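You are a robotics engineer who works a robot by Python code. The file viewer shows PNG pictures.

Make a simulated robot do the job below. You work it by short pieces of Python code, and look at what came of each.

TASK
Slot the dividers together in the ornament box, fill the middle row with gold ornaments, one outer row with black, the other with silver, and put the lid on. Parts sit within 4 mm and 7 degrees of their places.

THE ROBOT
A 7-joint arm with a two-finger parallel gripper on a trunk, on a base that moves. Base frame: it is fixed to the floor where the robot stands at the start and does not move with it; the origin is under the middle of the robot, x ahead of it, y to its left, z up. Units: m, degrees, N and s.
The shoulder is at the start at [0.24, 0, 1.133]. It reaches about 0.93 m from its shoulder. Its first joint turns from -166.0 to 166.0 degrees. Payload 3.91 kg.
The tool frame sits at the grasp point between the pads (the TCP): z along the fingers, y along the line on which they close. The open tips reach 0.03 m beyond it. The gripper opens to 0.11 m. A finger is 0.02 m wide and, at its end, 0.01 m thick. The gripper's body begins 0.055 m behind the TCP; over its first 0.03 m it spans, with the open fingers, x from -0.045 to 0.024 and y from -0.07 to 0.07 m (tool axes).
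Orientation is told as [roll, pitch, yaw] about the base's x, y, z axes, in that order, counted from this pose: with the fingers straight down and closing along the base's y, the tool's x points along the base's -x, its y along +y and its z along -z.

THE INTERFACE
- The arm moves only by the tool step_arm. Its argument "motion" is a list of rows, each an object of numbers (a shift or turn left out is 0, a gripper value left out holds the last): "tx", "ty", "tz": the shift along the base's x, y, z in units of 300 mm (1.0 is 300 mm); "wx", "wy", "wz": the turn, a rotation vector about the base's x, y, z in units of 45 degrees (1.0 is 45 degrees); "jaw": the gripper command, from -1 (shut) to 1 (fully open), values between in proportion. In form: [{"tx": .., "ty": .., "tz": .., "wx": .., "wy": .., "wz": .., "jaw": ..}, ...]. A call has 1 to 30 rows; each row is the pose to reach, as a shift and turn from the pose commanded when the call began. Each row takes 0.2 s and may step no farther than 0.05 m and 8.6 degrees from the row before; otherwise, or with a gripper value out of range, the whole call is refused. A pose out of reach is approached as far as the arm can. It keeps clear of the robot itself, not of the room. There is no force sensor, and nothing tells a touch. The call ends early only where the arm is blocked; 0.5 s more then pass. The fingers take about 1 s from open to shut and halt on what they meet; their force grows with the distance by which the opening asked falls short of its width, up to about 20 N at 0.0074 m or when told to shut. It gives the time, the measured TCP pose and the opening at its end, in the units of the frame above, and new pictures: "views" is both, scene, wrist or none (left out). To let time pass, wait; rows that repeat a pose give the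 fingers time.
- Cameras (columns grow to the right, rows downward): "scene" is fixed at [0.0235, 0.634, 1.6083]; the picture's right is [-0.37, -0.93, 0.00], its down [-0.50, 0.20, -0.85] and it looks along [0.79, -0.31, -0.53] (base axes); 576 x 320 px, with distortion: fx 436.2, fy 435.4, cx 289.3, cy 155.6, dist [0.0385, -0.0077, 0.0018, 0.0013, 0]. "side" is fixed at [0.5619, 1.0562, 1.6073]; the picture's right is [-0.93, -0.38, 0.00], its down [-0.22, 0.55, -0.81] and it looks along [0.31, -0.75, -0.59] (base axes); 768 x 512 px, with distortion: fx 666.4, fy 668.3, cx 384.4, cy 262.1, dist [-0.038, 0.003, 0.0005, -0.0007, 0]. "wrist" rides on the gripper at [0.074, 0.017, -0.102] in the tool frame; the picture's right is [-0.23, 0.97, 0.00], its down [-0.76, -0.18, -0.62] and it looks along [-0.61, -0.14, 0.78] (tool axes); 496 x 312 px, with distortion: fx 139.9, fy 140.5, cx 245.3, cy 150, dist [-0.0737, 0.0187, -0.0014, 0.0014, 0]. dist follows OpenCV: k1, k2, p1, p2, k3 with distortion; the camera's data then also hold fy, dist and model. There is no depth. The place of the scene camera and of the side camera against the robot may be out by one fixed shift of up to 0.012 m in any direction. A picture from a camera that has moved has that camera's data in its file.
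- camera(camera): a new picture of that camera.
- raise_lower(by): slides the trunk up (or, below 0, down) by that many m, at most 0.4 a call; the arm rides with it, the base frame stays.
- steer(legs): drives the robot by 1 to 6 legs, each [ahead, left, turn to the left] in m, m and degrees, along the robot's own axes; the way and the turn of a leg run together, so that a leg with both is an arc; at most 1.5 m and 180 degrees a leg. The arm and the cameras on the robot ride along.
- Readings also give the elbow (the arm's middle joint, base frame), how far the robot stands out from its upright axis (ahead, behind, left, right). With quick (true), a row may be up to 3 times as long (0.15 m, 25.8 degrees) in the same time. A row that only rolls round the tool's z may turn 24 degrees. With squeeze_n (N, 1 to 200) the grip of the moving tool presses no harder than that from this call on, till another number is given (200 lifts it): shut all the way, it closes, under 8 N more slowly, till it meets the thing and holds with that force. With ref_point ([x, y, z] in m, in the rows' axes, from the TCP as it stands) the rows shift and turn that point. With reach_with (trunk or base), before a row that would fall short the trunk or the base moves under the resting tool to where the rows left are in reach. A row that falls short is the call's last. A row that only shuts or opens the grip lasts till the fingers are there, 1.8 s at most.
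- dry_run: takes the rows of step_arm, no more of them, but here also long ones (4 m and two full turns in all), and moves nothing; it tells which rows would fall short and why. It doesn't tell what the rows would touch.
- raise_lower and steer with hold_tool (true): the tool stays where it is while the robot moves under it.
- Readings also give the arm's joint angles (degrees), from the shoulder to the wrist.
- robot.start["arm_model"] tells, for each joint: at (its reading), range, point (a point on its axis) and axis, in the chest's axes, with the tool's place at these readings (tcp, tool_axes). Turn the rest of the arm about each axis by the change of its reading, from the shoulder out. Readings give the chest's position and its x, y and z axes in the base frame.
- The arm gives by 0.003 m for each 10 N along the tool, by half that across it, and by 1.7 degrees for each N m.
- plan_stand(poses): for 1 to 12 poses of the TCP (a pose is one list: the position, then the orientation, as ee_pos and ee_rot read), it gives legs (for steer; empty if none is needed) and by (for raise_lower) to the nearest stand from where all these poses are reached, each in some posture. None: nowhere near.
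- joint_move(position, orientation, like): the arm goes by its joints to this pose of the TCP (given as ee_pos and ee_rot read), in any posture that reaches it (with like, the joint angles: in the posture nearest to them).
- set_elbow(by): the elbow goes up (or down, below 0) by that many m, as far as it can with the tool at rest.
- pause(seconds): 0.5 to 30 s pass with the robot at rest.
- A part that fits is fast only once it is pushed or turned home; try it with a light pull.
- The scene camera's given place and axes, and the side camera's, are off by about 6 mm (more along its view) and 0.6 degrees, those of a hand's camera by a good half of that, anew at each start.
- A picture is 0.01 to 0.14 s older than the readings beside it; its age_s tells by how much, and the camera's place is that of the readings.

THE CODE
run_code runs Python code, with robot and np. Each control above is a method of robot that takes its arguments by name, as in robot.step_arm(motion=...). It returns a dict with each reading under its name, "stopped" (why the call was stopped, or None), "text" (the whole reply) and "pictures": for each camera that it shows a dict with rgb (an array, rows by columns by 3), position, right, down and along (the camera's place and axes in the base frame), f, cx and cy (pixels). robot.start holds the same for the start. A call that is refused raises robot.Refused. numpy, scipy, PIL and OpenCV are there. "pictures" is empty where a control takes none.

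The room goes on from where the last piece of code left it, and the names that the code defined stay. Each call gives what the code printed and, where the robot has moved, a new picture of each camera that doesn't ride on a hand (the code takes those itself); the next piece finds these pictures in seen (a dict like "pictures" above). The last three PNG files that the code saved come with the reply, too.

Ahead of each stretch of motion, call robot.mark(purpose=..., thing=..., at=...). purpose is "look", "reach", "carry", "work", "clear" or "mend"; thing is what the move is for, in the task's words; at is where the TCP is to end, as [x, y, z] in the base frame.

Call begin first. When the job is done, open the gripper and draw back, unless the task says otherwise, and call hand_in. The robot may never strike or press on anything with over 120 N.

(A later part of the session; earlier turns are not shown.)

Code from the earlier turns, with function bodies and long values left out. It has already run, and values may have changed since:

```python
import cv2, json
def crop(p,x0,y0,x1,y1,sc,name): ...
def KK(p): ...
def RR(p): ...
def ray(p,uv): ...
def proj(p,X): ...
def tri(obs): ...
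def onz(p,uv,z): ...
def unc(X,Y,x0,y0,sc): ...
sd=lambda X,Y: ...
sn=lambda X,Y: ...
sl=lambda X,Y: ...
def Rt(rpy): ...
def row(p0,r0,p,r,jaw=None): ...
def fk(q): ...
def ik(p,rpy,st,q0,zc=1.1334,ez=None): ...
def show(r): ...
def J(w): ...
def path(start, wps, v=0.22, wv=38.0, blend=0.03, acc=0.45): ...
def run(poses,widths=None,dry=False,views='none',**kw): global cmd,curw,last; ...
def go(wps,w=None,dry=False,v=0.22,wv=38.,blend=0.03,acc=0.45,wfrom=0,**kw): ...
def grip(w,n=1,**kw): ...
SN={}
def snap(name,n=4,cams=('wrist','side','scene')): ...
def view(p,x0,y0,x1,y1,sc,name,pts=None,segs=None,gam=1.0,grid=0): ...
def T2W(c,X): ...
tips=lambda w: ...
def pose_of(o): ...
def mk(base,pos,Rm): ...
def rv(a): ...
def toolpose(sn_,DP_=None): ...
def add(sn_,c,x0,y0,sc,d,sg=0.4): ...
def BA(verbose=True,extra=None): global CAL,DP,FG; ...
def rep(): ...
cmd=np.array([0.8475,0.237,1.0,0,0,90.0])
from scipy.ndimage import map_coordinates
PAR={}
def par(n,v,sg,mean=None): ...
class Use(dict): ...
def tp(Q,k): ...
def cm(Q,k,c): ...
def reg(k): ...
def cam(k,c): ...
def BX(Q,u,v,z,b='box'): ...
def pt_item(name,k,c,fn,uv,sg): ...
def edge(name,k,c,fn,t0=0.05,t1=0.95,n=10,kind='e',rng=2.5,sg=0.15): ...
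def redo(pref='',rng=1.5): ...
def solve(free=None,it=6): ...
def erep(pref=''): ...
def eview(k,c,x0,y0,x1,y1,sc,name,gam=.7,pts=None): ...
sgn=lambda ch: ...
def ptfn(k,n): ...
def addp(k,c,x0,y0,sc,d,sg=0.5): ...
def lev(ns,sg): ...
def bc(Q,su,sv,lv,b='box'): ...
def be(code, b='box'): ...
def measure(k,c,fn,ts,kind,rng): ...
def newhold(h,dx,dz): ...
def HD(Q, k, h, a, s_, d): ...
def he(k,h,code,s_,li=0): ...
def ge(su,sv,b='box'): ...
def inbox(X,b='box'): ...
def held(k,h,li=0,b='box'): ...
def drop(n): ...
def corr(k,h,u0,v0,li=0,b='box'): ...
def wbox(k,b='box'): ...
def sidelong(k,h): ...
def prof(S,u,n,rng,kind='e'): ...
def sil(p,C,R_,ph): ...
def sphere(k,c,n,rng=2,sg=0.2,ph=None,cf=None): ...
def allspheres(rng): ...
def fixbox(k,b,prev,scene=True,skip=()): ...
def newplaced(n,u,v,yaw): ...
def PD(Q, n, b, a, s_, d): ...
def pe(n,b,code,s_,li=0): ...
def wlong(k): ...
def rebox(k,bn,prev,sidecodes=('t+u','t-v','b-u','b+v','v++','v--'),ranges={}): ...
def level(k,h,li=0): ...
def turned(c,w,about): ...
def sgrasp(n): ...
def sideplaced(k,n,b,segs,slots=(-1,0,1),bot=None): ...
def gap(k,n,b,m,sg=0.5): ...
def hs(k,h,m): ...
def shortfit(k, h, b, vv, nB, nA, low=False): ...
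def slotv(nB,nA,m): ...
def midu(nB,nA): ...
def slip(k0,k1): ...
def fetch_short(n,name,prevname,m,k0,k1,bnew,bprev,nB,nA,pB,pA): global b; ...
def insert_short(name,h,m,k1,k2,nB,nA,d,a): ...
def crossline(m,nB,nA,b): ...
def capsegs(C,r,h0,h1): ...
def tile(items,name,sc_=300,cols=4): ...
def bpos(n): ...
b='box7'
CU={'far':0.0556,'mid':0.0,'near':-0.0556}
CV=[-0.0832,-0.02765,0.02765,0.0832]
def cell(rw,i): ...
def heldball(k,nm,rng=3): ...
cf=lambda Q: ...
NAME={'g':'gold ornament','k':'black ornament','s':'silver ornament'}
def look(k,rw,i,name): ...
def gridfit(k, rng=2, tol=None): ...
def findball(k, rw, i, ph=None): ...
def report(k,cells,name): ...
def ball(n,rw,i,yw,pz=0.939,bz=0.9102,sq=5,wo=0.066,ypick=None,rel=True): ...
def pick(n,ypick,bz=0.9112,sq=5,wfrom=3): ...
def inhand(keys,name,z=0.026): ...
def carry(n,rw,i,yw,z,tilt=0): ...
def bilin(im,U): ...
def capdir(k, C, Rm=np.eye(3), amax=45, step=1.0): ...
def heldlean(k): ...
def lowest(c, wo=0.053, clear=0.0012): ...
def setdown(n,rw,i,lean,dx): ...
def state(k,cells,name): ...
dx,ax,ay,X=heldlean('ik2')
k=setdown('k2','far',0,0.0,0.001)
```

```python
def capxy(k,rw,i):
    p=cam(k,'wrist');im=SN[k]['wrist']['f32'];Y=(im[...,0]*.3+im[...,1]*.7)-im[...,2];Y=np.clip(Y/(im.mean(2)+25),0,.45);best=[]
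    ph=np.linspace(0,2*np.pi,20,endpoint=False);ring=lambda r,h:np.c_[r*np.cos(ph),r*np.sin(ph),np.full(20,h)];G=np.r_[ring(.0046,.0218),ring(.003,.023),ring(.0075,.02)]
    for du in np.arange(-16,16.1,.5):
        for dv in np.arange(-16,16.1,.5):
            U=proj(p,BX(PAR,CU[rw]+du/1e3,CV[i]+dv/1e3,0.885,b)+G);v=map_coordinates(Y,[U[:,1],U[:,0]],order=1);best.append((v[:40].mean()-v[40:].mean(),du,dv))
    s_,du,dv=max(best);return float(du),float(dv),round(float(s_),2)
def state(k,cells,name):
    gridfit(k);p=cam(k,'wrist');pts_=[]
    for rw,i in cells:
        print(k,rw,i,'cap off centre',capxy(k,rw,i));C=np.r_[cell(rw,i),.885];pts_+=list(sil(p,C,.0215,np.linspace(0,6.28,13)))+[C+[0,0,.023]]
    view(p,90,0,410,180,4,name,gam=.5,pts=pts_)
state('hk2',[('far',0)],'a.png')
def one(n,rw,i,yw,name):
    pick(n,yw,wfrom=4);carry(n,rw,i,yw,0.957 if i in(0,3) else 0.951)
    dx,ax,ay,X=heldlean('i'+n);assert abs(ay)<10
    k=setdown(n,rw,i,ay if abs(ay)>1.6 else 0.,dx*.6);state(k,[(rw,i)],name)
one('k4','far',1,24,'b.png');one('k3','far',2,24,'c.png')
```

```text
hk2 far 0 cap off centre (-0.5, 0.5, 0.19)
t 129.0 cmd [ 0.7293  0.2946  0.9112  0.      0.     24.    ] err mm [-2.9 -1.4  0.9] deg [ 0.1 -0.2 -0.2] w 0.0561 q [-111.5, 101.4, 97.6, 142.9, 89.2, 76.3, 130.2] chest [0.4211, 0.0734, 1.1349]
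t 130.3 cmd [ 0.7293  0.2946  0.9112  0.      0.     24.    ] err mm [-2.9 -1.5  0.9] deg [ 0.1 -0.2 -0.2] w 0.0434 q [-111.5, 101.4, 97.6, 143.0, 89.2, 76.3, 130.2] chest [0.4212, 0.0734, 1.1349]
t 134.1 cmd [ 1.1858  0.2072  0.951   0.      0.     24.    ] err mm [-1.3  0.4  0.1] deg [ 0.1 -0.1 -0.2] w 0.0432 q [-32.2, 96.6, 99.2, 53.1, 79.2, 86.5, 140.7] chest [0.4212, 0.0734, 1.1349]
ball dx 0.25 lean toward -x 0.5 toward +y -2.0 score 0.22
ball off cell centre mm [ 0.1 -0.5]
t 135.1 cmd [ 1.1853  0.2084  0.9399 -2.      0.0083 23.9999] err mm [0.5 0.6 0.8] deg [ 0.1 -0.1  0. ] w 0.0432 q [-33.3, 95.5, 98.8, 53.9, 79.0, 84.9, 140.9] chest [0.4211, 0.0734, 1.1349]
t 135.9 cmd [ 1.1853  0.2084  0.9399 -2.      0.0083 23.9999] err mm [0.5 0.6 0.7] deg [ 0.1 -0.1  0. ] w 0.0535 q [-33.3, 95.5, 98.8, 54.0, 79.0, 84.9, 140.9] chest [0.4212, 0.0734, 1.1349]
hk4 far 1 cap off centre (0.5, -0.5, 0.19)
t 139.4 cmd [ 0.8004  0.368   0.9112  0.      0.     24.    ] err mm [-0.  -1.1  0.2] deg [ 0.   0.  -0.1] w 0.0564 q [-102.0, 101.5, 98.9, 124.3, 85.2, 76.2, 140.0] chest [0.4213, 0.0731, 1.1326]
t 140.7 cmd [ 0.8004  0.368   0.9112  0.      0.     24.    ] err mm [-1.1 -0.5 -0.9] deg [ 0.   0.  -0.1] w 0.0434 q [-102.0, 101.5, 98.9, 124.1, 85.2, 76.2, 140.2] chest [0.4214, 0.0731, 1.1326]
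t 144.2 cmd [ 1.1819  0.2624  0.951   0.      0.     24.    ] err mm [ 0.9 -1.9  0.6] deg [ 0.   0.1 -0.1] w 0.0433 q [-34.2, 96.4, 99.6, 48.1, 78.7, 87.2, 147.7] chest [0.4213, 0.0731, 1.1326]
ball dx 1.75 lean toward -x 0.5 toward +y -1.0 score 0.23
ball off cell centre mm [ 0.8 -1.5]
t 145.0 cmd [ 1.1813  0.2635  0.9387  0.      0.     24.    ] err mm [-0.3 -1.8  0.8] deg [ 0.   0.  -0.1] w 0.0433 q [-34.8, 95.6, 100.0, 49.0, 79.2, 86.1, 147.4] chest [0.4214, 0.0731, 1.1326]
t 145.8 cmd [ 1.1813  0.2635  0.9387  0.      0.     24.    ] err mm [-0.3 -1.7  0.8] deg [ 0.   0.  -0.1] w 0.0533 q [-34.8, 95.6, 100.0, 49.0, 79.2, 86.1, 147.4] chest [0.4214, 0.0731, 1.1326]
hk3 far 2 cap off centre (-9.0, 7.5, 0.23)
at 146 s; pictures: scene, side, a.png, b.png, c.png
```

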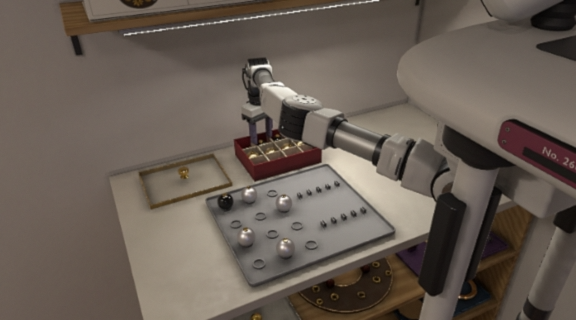

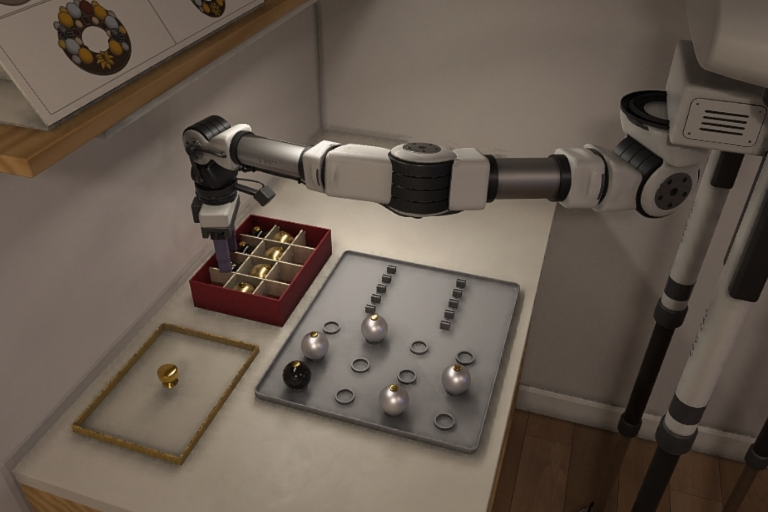

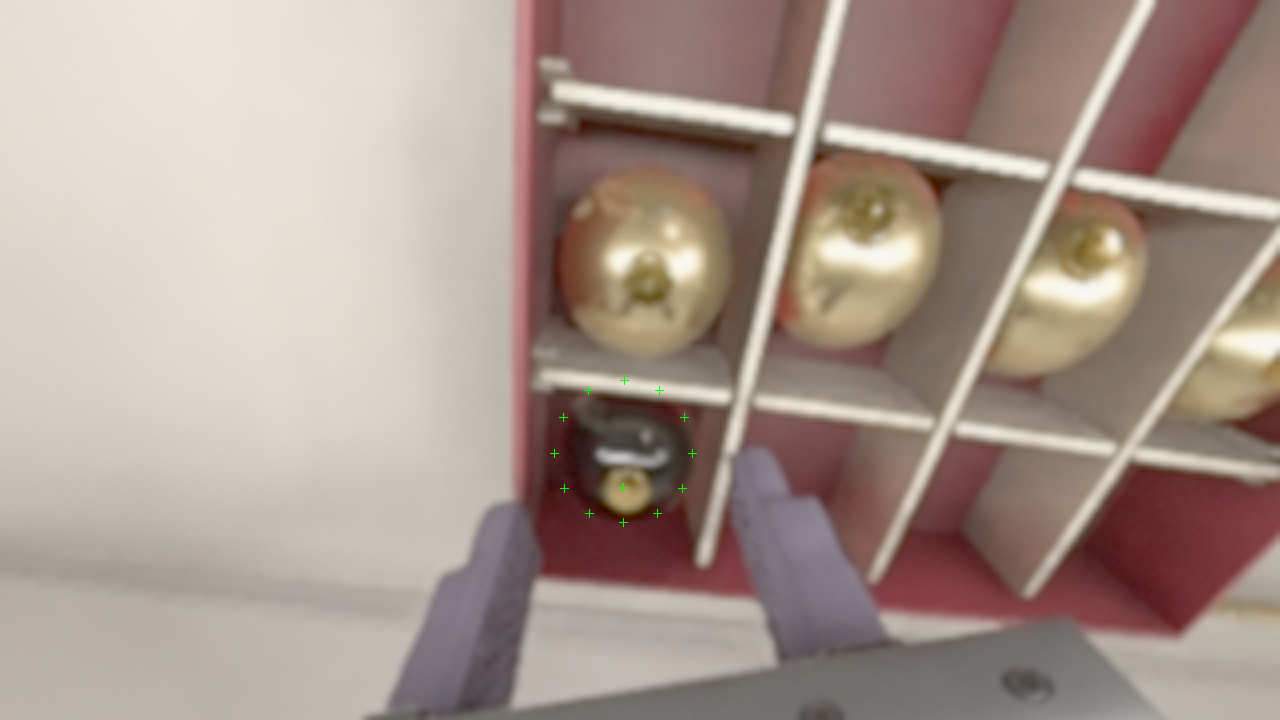

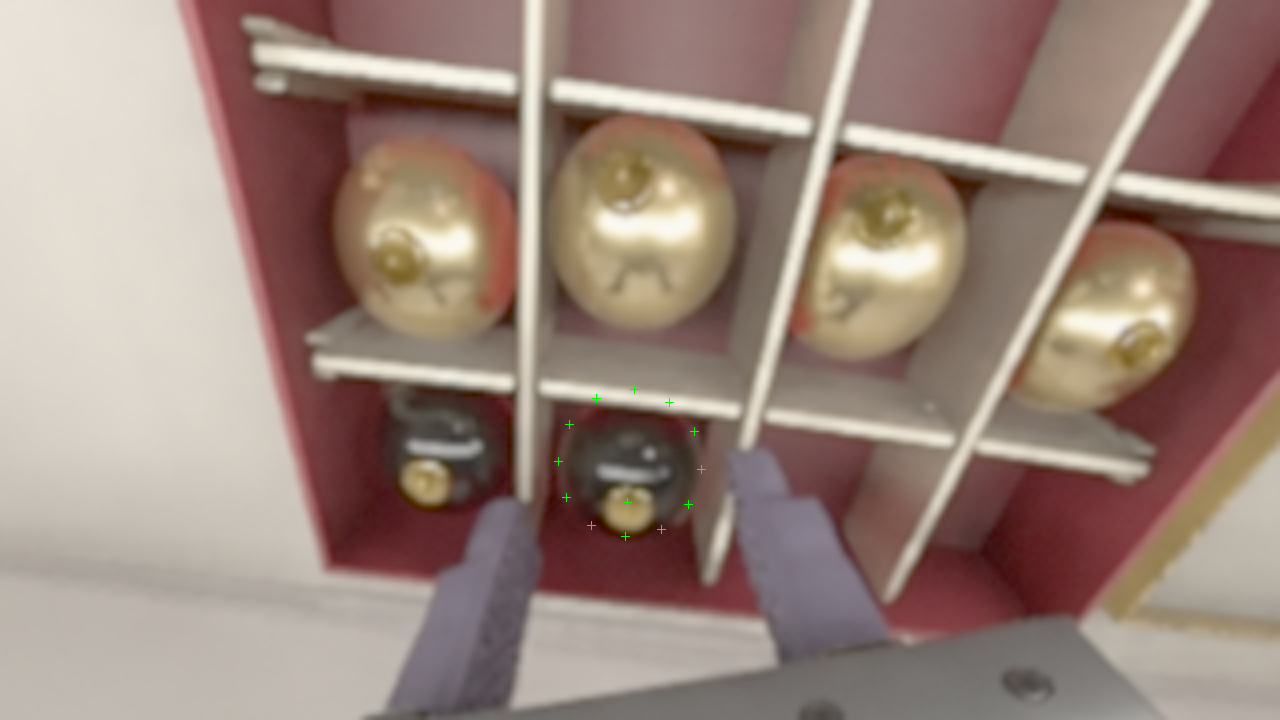

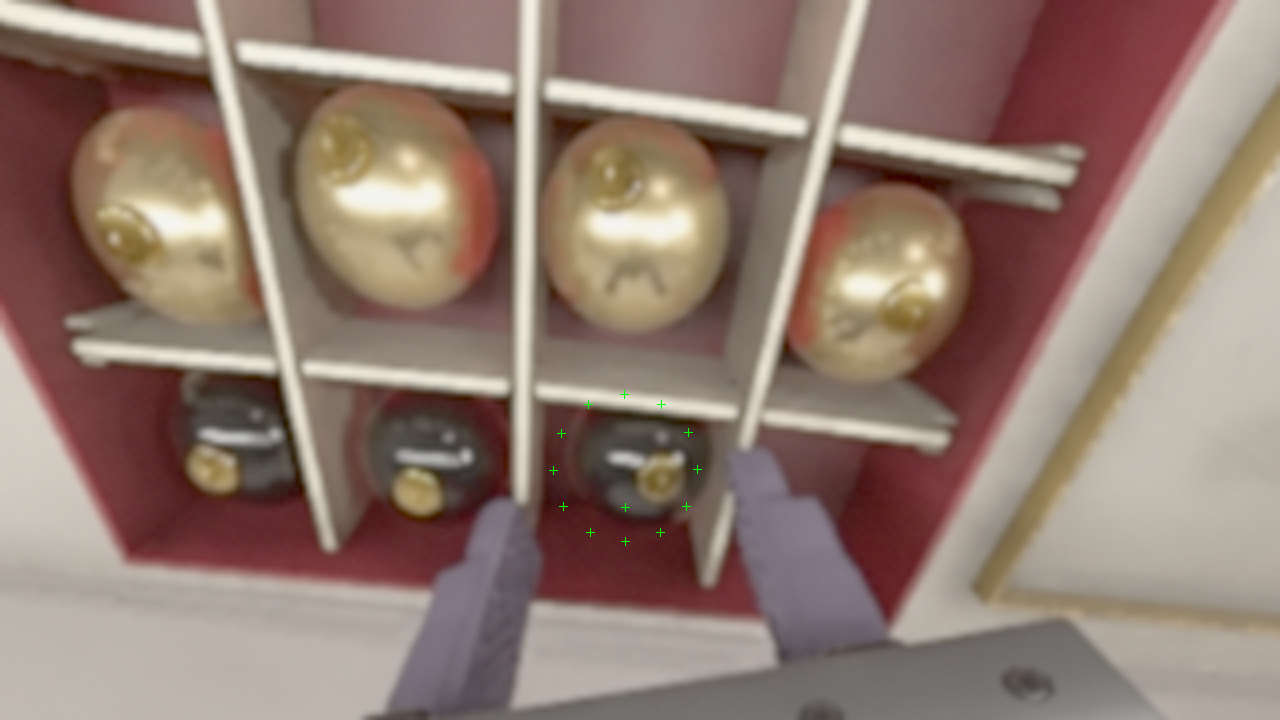

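```python
one('k1','far',3,24,'a.png');one('s4','near',0,24,'b.png')
```

```text
t 148.8 cmd [ 0.9469  0.4472  0.9112  0.      0.     24.    ] err mm [ 0.1 -1.8  1.7] deg [-0.1 -0.2 -0.2] w 0.0562 q [-79.8, 98.1, 100.7, 89.8, 81.8, 79.2, 152.3] chest [0.4208, 0.0734, 1.1334]
t 150.3 cmd [ 0.9469  0.4472  0.9112  0.      0.     24.    ] err mm [ 0.1 -1.7  1.4] deg [ 0.  -0.2 -0.2] w 0.043 q [-79.8, 98.1, 100.8, 89.8, 81.9, 79.2, 152.3] chest [0.4208, 0.0734, 1.1334]
t 153.3 cmd [ 1.1781  0.3178  0.957   0.      0.     24.    ] err mm [-1.2 -3.   0.3] deg [ 0.1  0.1 -0.1] w 0.043 q [-35.6, 96.2, 99.5, 42.0, 78.8, 88.3, 155.1] chest [0.4208, 0.0735, 1.1334]
ball dx -1.75 lean toward -x -4.5 toward +y 1.5 score 0.23
ball off cell centre mm [ 1.2 -1.6]
t 154.2 cmd [ 1.1771  0.319   0.9472  0.      0.     24.    ] err mm [-0.9 -1.7  1.4] deg [ 0.1  0.  -0.1] w 0.043 q [-36.0, 95.5, 99.8, 42.5, 79.1, 87.6, 155.0] chest [0.4208, 0.0734, 1.1334]
t 154.9 cmd [ 1.1771  0.319   0.9472  0.      0.     24.    ] err mm [-0.4 -1.7  1.5] deg [ 0.1  0.  -0.1] w 0.0529 q [-35.9, 95.5, 99.8, 42.3, 79.1, 87.6, 155.1] chest [0.4208, 0.0734, 1.1334]
hk1 far 3 cap off centre (-8.5, 10.0, 0.22)
t 158.7 cmd [ 0.7246  0.3629  0.9112  0.      0.     24.    ] err mm [-2.4 -2.9  0.9] deg [-0.1 -0.1 -0.2] w 0.0561 q [-115.3, 102.5, 98.8, 134.3, 87.0, 75.0, 143.1] chest [0.421, 0.0743, 1.135]
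t 160.0 cmd [ 0.7246  0.3629  0.9112  0.      0.     24.    ] err mm [-2.5 -3.   1. ] deg [ 0.  -0.1 -0.2] w 0.0428 q [-115.3, 102.5, 98.7, 134.3, 87.0, 75.0, 143.1] chest [0.4211, 0.0743, 1.135]
t 163.7 cmd [ 1.0787  0.1441  0.957   0.      0.     24.    ] err mm [-1.3 -1.8  0.5] deg [ 0.  -0.1 -0.3] w 0.0427 q [-45.9, 103.6, 99.7, 89.7, 76.3, 80.5, 119.3] chest [0.421, 0.074, 1.1337]
ball dx -2.0 lean toward -x 0.5 toward +y 7.0 score 0.3
ball off cell centre mm [0.9 0.9]
t 164.9 cmd [ 1.0792  0.1405  0.9515  7.     -0.0255 23.9984] err mm [-0.6 -0.3  0.8] deg [-0.1 -0.1 -0.1] w 0.0427 q [-41.3, 105.0, 102.7, 87.4, 77.4, 84.6, 117.5] chest [0.421, 0.0741, 1.1337]
t 165.7 cmd [ 1.0792  0.1405  0.9515  7.     -0.0255 23.9984] err mm [-0.6 -0.4  0.8] deg [-0.1 -0.1 -0.1] w 0.0528 q [-41.3, 105.0, 102.7, 87.5, 77.4, 84.6, 117.5] chest [0.4211, 0.074, 1.1337]
hs4 near 0 cap off centre (-12.5, 9.5, 0.19)
at 166 s; pictures: scene, side, a.png, b.png
```

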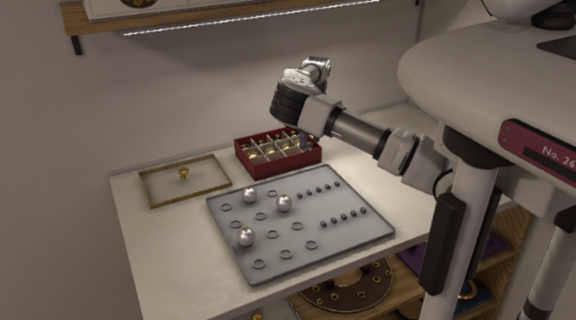

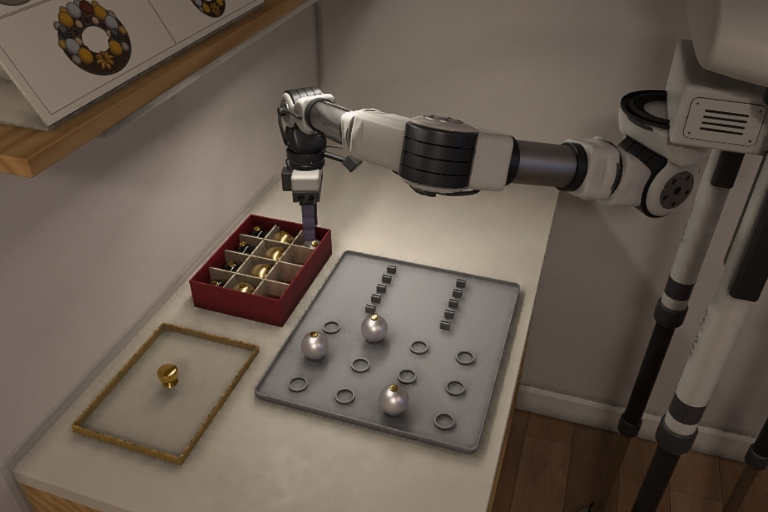

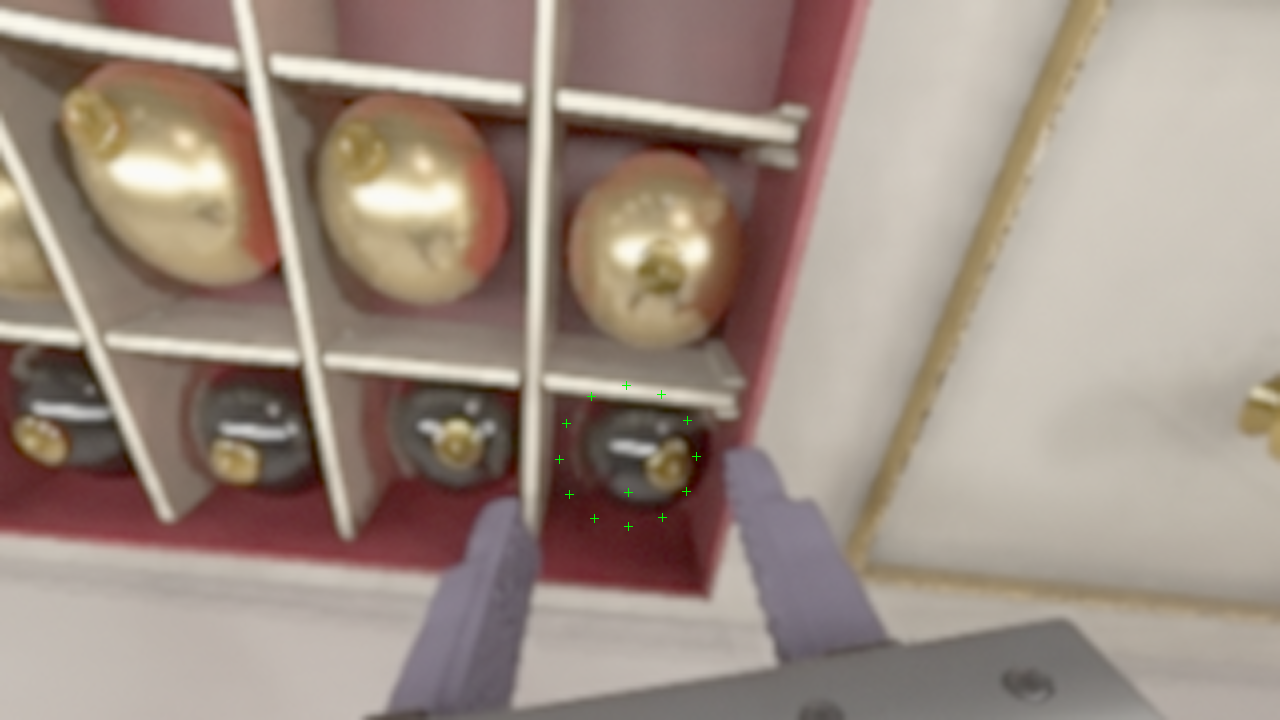

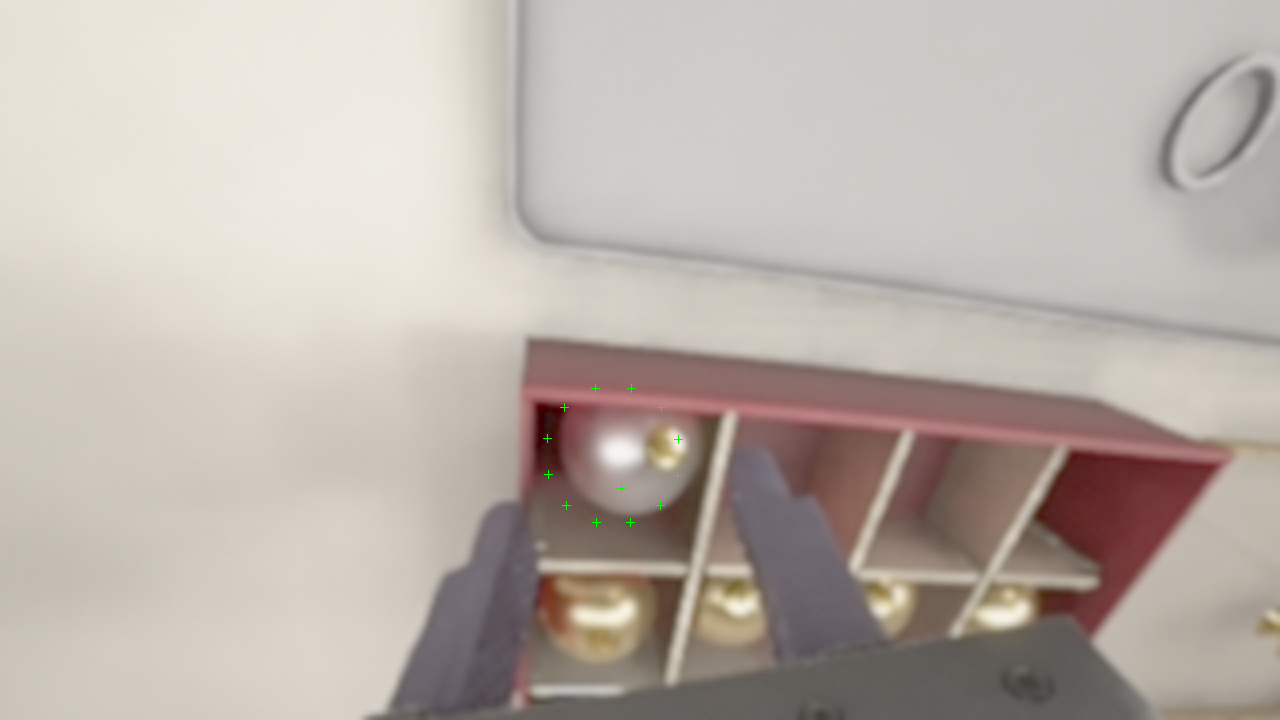

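```python
def setdown(n,rw,i,lean,dx,lx=0.):
    k='i'+n;gridfit(k);t,Rm=tp(PAR,k);Cb=t+Rm@[dx,0,.026];e=np.r_[cell(rw,i),0]-Cb;print('ball off cell centre mm',(-e[:2]*1000).round(1));assert np.abs(e[:2]).max()<0.004
    c=cmd.copy();c[:2]+=e[:2]*.8
    c=turned(c,-np.radians(lean)*np.cross([0,0,1],Rm[:,1])+np.radians(lx)*np.cross([0,0,1],Rm[:,0]),c[:3]+Rm@[0,0,.026]);c[2]+=lowest(c);nm=NAME[n[0]]
    robot.mark(purpose='carry',thing=nm,at=list(c[:3]));r=go([c],v=0.05,wv=20,acc=0.15,squeeze_n=1.5)
    snap('m'+n,2,cams=('wrist',));reg('m'+n);print('before release:',end=' ');heldlean('m'+n)
    robot.mark(purpose='clear',thing=nm,at=list(c[:3]));grip(0.053)
    k='h'+n;snap(k,3);reg(k);return k
def one(n,rw,i,yw,name):
    pick(n,yw,wfrom=4);carry(n,rw,i,yw,0.957 if i in(0,3) else 0.951)
    dx,ax,ay,X=heldlean('i'+n);assert abs(ay)<10
    k=setdown(n,rw,i,ay if abs(ay)>1.6 else 0.,dx*.6);state(k,[(rw,i)],name)
one('s2','near',1,24,'a.png');inhand(['ik2','ik4'],'b.png');inhand(['ik3','ik1'],'c.png')
```

```text
t 168.3 cmd [ 0.881   0.3057  0.9112  0.      0.     24.    ] err mm [-0.5 -1.3 -0.1] deg [-0.1  0.1 -0.2] w 0.0556 q [-85.2, 104.1, 101.2, 119.5, 82.6, 73.5, 129.0] chest [0.4209, 0.0738, 1.1334]
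t 169.7 cmd [ 0.881   0.3057  0.9112  0.      0.     24.    ] err mm [0.4 0.1 0.3] deg [-0.1  0.1 -0.2] w 0.0432 q [-85.2, 104.1, 101.2, 119.4, 82.6, 73.5, 129.1] chest [0.4209, 0.0738, 1.1334]
t 172.5 cmd [ 1.0748  0.1995  0.951   0.      0.     24.    ] err mm [ 1.  -2.3  0.9] deg [-0.1  0.1 -0.2] w 0.0432 q [-50.3, 103.0, 100.6, 88.1, 76.3, 80.2, 125.5] chest [0.4212, 0.0733, 1.1355]
ball dx 0.0 lean toward -x 2.5 toward +y -2.5 score 0.28
ball off cell centre mm [ 0.7 -1.2]
t 173.5 cmd [ 1.0738  0.2015  0.9402 -2.5     0.0061 23.9999] err mm [-1.7 -0.7  0.6] deg [-0.  -0.  -0.1] w 0.043 q [-52.0, 101.5, 100.4, 89.2, 76.7, 77.9, 126.0] chest [0.421, 0.0734, 1.1355]
before release: ball dx -1.5 lean toward -x -1.5 toward +y -3.0 score 0.28
t 174.0 cmd [ 1.0738  0.2015  0.9402 -2.5     0.0061 23.9999] err mm [-1.7 -2.5  2.9] deg [ 0.1 -0.  -0.1] w 0.0535 q [-52.0, 101.5, 100.4, 89.1, 76.6, 78.0, 126.1] chest [0.4212, 0.0733, 1.1355]
hs2 near 1 cap off centre (0.0, 0.5, 0.28)
at 174 s; pictures: scene, side, a.png, b.png, c.png
```

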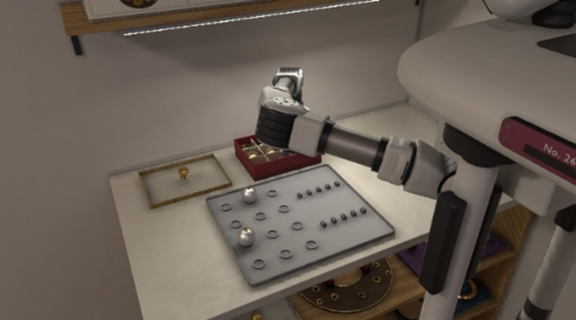

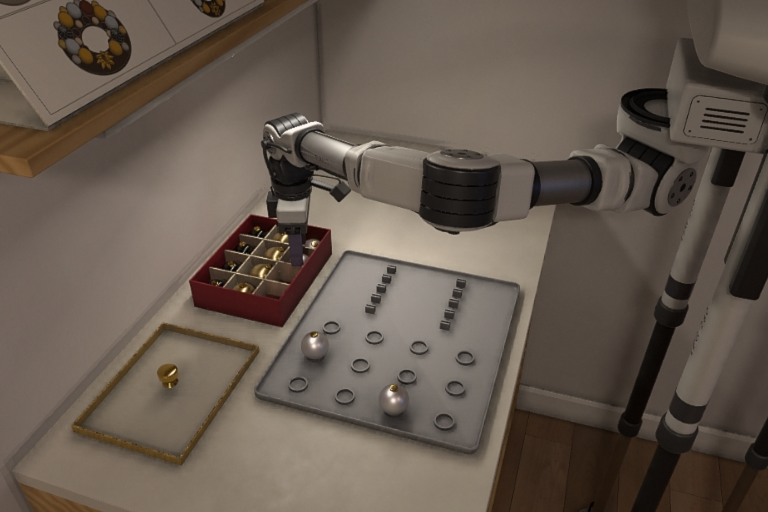

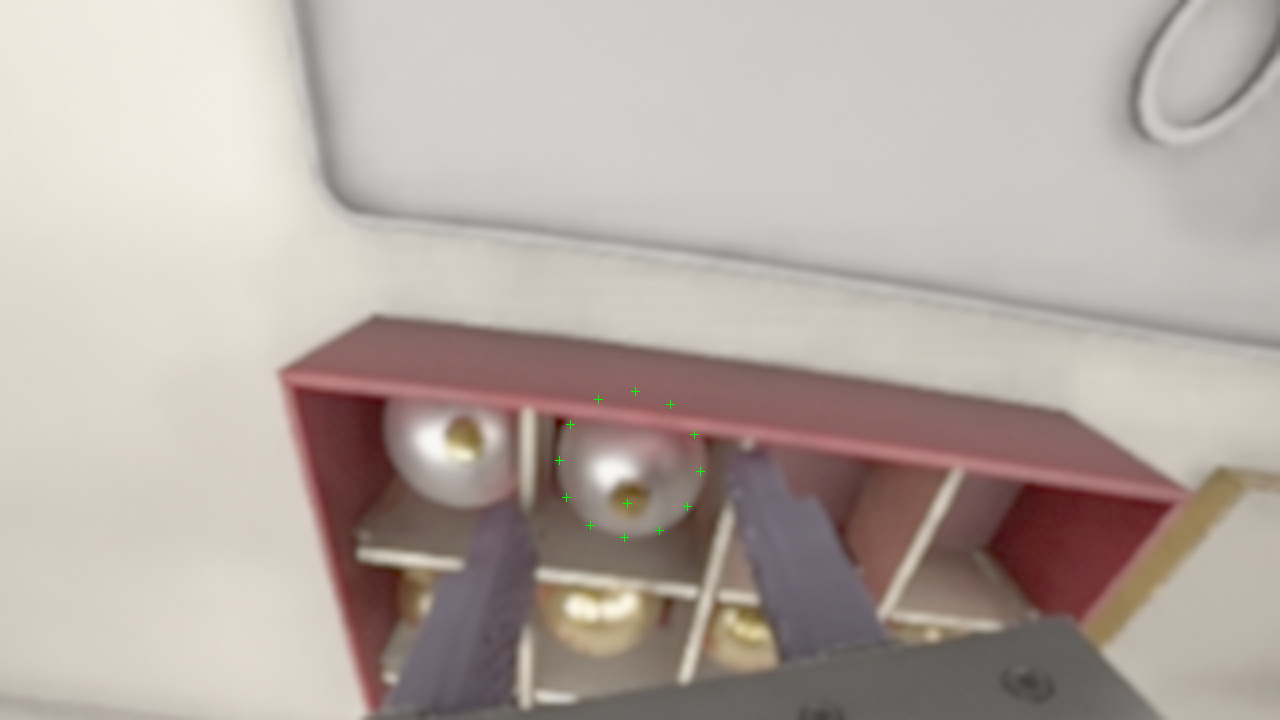

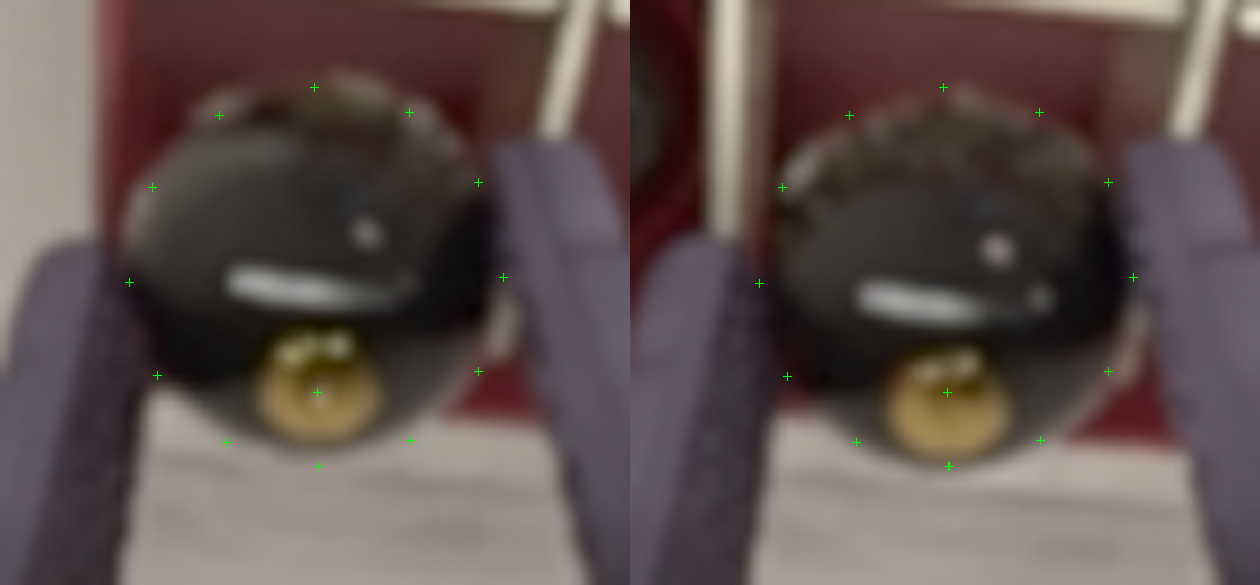

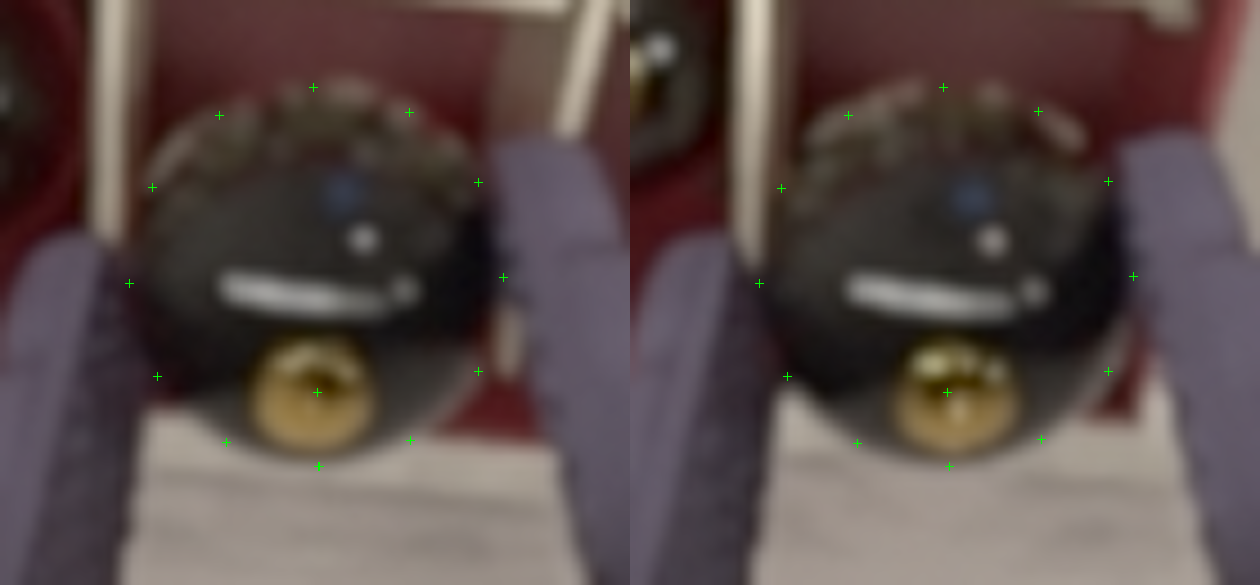

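```python
one('s3','near',2,24,'a.png');one('s1','near',3,24,'b.png')
```

```text
t 177.2 cmd [ 0.7952  0.4363  0.9112  0.      0.     24.    ] err mm [ 0.6 -1.3  1.3] deg [-0.3  0.2 -0.2] w 0.0563 q [-103.4, 102.5, 100.7, 114.6, 82.5, 75.2, 151.8] chest [0.4205, 0.0728, 1.1337]
t 178.8 cmd [ 0.7952  0.4363  0.9112  0.      0.     24.    ] err mm [ 0.5 -1.3  1.3] deg [-0.3  0.2 -0.2] w 0.0426 q [-103.4, 102.5, 100.7, 114.6, 82.5, 75.2, 151.8] chest [0.4205, 0.0728, 1.1337]
t 182.1 cmd [ 1.071   0.2547  0.951   0.      0.     24.    ] err mm [-1.7  0.4  2.2] deg [-0.3  0.2 -0.1] w 0.0425 q [-54.8, 102.8, 100.4, 85.5, 76.0, 80.8, 132.5] chest [0.4204, 0.0728, 1.1336]
ball dx -1.0 lean toward -x -1.5 toward +y 7.0 score 0.3
ball off cell centre mm [1.1 0.8]
t 183.2 cmd [ 1.0714  0.2512  0.943   6.9999 -0.0062 23.9996] err mm [-0.7 -0.6  0.7] deg [-0.1 -0.1 -0.1] w 0.0426 q [-51.1, 104.2, 103.8, 85.1, 78.8, 83.1, 129.5] chest [0.4206, 0.0728, 1.1335]
before release: ball dx -1.0 lean toward -x -1.5 toward +y 7.0 score 0.3
t 184.0 cmd [ 1.0714  0.2512  0.943   6.9999 -0.0062 23.9996] err mm [-0.9 -1.1  0.9] deg [-0.1 -0.2 -0.1] w 0.0527 q [-51.1, 104.2, 103.8, 85.2, 78.9, 83.1, 129.5] chest [0.4205, 0.0728, 1.1336]
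hs3 near 2 cap off centre (11.0, -7.5, 0.27)
t 186.5 cmd [ 0.9512  0.3796  0.9112  0.      0.     24.    ] err mm [ 1.8 -1.7 -0.6] deg [ 0.  -0.2 -0.4] w 0.0558 q [-77.5, 101.7, 103.1, 98.6, 80.1, 75.4, 142.6] chest [0.4214, 0.0733, 1.1345]
t 187.8 cmd [ 0.9512  0.3796  0.9112  0.      0.     24.    ] err mm [ 1.7 -1.7 -0.6] deg [ 0.  -0.2 -0.4] w 0.043 q [-77.5, 101.8, 103.1, 98.6, 80.1, 75.4, 142.6] chest [0.4214, 0.0733, 1.1345]
t 190.0 cmd [ 1.0672  0.3101  0.957   0.      0.     24.    ] err mm [-1.3 -3.3  0.9] deg [ 0.1  0.1 -0.3] w 0.0431 q [-57.9, 102.7, 100.5, 81.7, 75.8, 81.8, 139.4] chest [0.4214, 0.0732, 1.1345]
ball dx 0.25 lean toward -x 2.0 toward +y 0.0 score 0.29
ball off cell centre mm [-0. -2.]
t 190.9 cmd [ 1.0672  0.3117  0.9472  0.      0.     24.    ] err mm [-0.8 -3.4  2.2] deg [ 0.1  0.1 -0.3] w 0.0433 q [-57.9, 101.9, 101.1, 81.6, 76.5, 81.1, 139.6] chest [0.4214, 0.0733, 1.1345]
before release: ball dx -0.5 lean toward -x 0.0 toward +y 0.0 score 0.29
t 191.7 cmd [ 1.0672  0.3117  0.9472  0.      0.     24.    ] err mm [-0.8 -3.3  2.2] deg [ 0.1  0.1 -0.3] w 0.0532 q [-57.9, 101.9, 101.1, 81.6, 76.5, 81.1, 139.6] chest [0.4214, 0.0733, 1.1345]
hs1 near 3 cap off centre (0.5, -0.5, 0.28)
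at 192 s; pictures: scene, side, a.png, b.png
```

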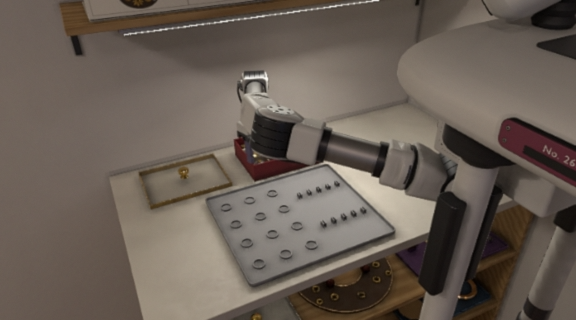

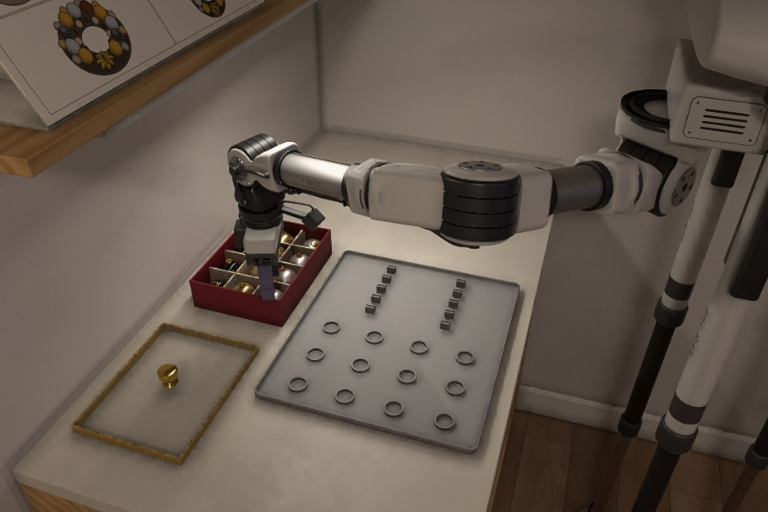

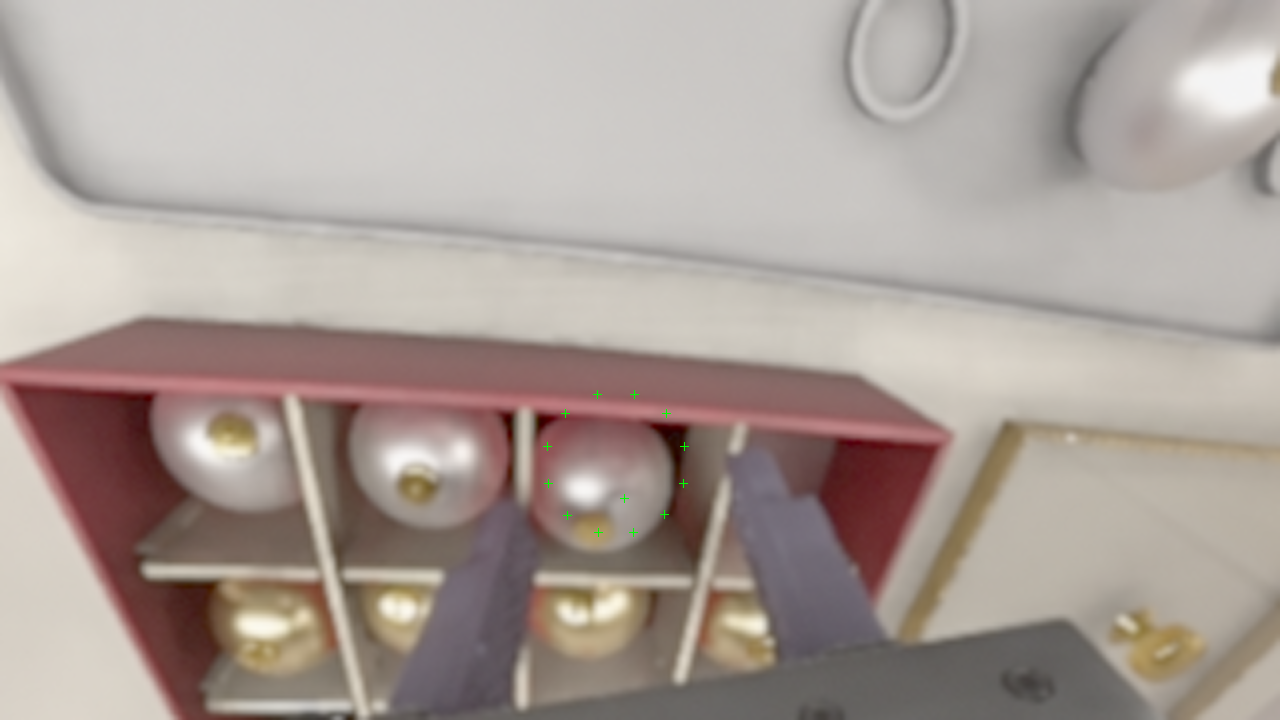

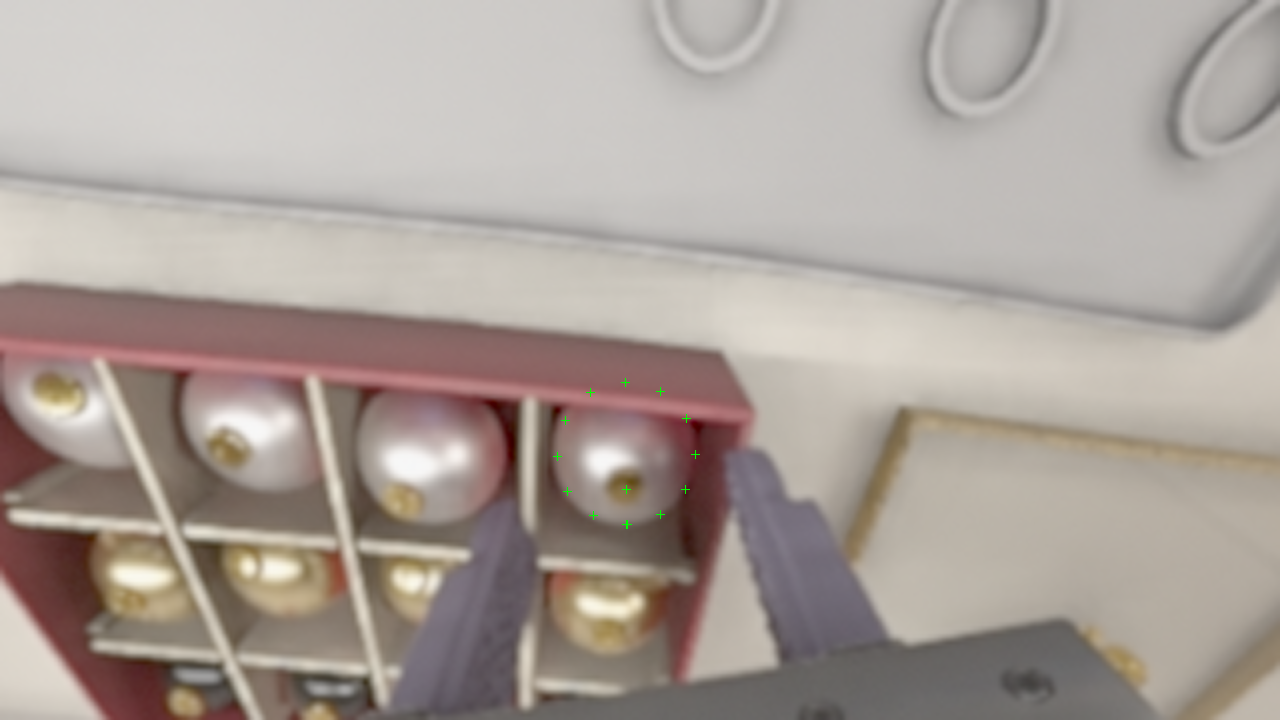

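```python
def capray(k,uv,C,r=0.0228):
    p=cam(k,'wrist');d=ray(p,uv);o=p['position']-C;B=o@d;t=-B-np.sqrt(B*B-o@o+r*r);X=p['position']+t*d;return (inbox(X,b)-inbox(C,b))/r
for k,rw,i,uv in(('hk4','mid',1,(627,178)),('hk3','mid',2,(614,176)),('hk3','mid',1,(343,147)),('hk4','mid',2,(884,214)),('hk2','mid',0,(647,278)),('hk1','mid',3,(659,268))):
    du,dv,C=findball(k,rw,i);n=capray(k,unc(*uv,90,0,4),C);ang=np.arccos(n[2]);e=n[:2]/np.linalg.norm(n[:2])
    print(k,rw,i,'centre',du,dv,'tilt',np.degrees(ang).round(1),e.round(2),'upright at',(np.array([du,dv])-e*ang*21.7).round(1))
for k,rw,i in(('hs1','near',2),('hs3','near',2),('hs2','near',0),('hs4','near',0),('hk1','far',2),('hk3','far',2),('hk1','far',3)): print(k,rw,i,capxy(k,rw,i))
# heights of the tops, from the side camera against the wrist camera
snap('n0',6);reg('n0');gridfit('n0');print(inbox(tp(PAR,'n0')[0],b),cmd,inbox(cmd[:3],b))
for k in('hk2','hk4','hk3','hk1','hs4','hs2','hs3','hs1'): print(k,((tp(PAR,k)[0]-SN[k]['cmd'][:3])*1000).round(1))
view(cam('n0','side'),185,205,340,325,9,'a.png',gam=.7)
```

```text
hk4 mid 1 centre -6.0 -4.5 tilt 27.6 [-0.91 -0.4 ] upright at [ 3.6 -0.3]
hk3 mid 2 centre -6.0 -6.0 tilt 29.7 [-0.91 -0.42] upright at [ 4.2 -1.3]
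hk3 mid 1 centre -6.0 -4.5 tilt 27.6 [-0.92 -0.38] upright at [ 3.7 -0.5]
hk4 mid 2 centre -6.0 -4.5 tilt 32.2 [-0.85 -0.52] upright at [4.4 1.9]
hk2 mid 0 centre 3.5 -0.5 tilt 1.4 [-0.99 -0.15] upright at [ 4.  -0.4]
hk1 mid 3 centre -6.0 -5.5 tilt 20.8 [0.67 0.74] upright at [-11.3 -11.3]
hs1 near 2 (11.0, -8.5, 0.24)
hs3 near 2 (11.0, -7.5, 0.27)
hs2 near 0 (-12.0, 12.0, 0.25)
hs4 near 0 (-12.5, 9.5, 0.19)
hk1 far 2 (-10.0, 9.0, 0.21)
hk3 far 2 (-9.0, 7.5, 0.23)
hk1 far 3 (-8.5, 10.0, 0.22)
[-0.0551  0.0837  0.9482] [ 1.0672  0.3117  0.9472  0.      0.     24.    ] [-0.0551  0.0854  0.9472]
hk2 [-0.3 -0.4  1.2]
hk4 [-0.  -0.5  0.7]
hk3 [ 0.1 -1.   0. ]
hk1 [ 0.1 -2.   1.3]
hs4 [-0.2 -0.1  0.3]
hs2 [-0.3 -1.   1.4]
hs3 [ 0.6 -0.2  0.9]
hs1 [ 0.1 -1.7  1. ]
at 192 s; pictures: a.png
```

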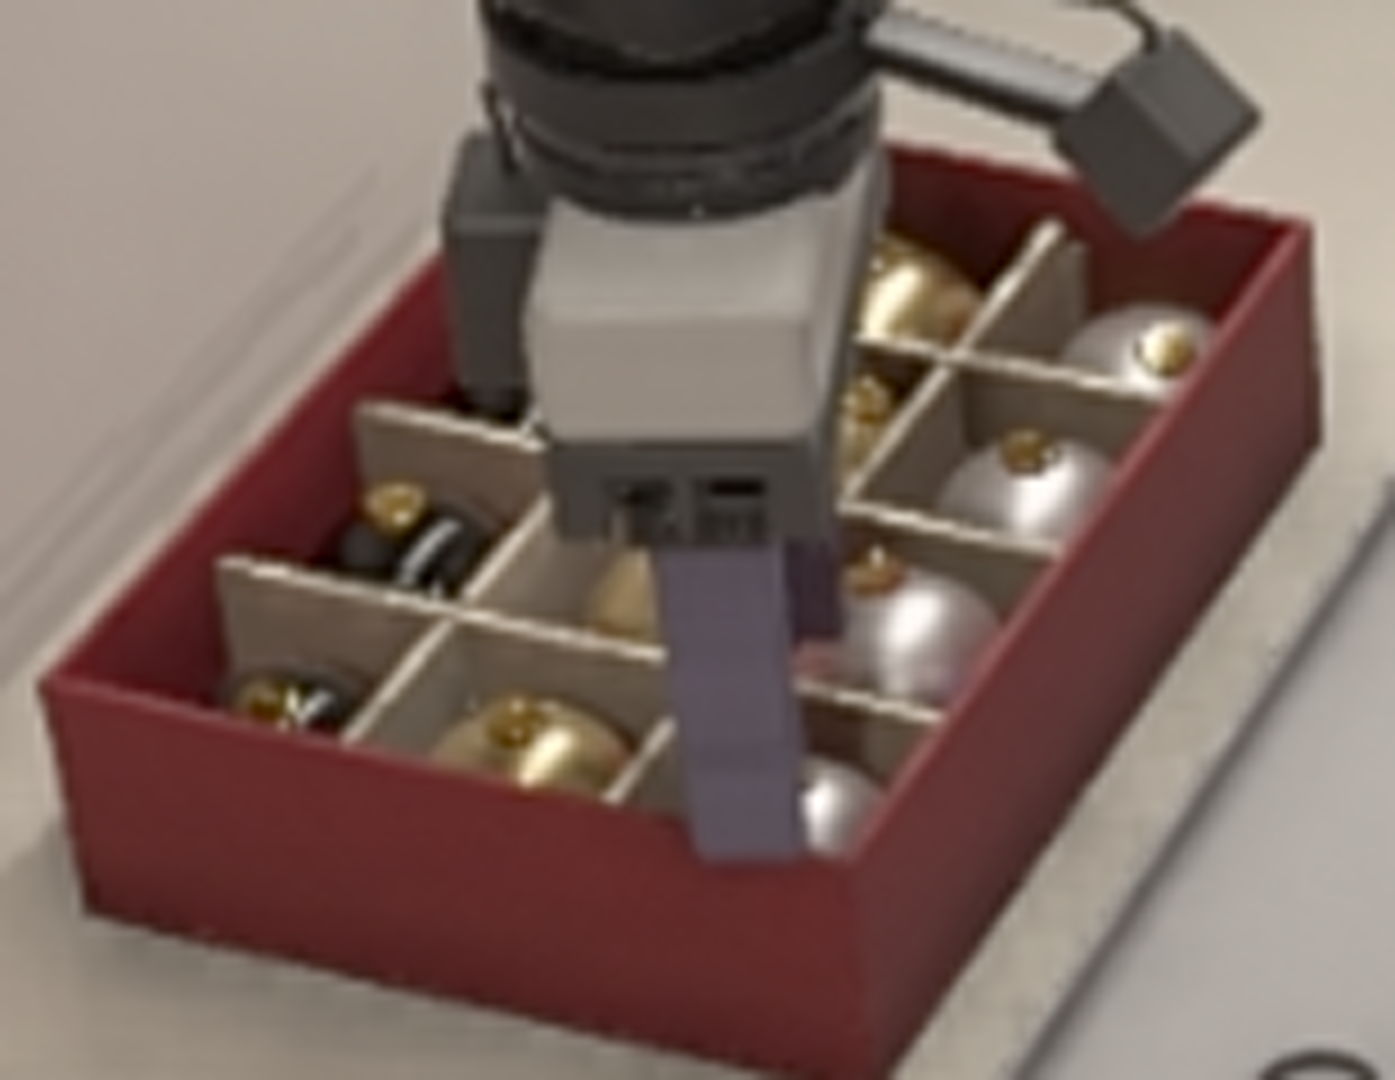

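```python
OF2=np.array([0.0,0.0008])
def bp(rw,i,du,dv,z): 
    X=BX(PAR,CU[rw]+du/1e3,CV[i]+dv/1e3,z,b);return [X[0]+OF2[0],X[1]+OF2[1],z,24]
ZT=0.9352
P=np.array([4.8,-4.8]);Dl=np.array([-6.1,3.3])
s0_=P-Dl*.5;s1_=s0_+Dl*2.05
robot.mark(purpose='mend',thing='silver ornament',at=bp('near',2,*s1_,ZT)[:3])
go([bp('near',2,*s0_,0.9475),bp('near',2,*s0_,ZT)],w=0.0,v=0.06,acc=0.12,blend=0.004,squeeze_n=20)
snap('n1',4);reg('n1');gridfit('n1');print('tcp',inbox(tp(PAR,'n1')[0],b),'asked z',ZT)
view(cam('n1','wrist'),170,70,330,175,8,'a.png',gam=.6);view(cam('n1','side'),245,235,325,305,12,'b.png',gam=.7)
```

```text
t 194.1 cmd [ 1.079   0.249   0.9352  0.      0.     24.    ] err mm [-0.4 -2.1  4.9] deg [ 0.  -0.2 -0.4] w 0.0002 q [-52.8, 102.5, 102.3, 84.2, 76.3, 79.3, 132.2] chest [0.4214, 0.0735, 1.1336]
tcp [-0.0468  0.0203  0.9388] asked z 0.9352
at 194 s; pictures: scene, side, a.png, b.png
```

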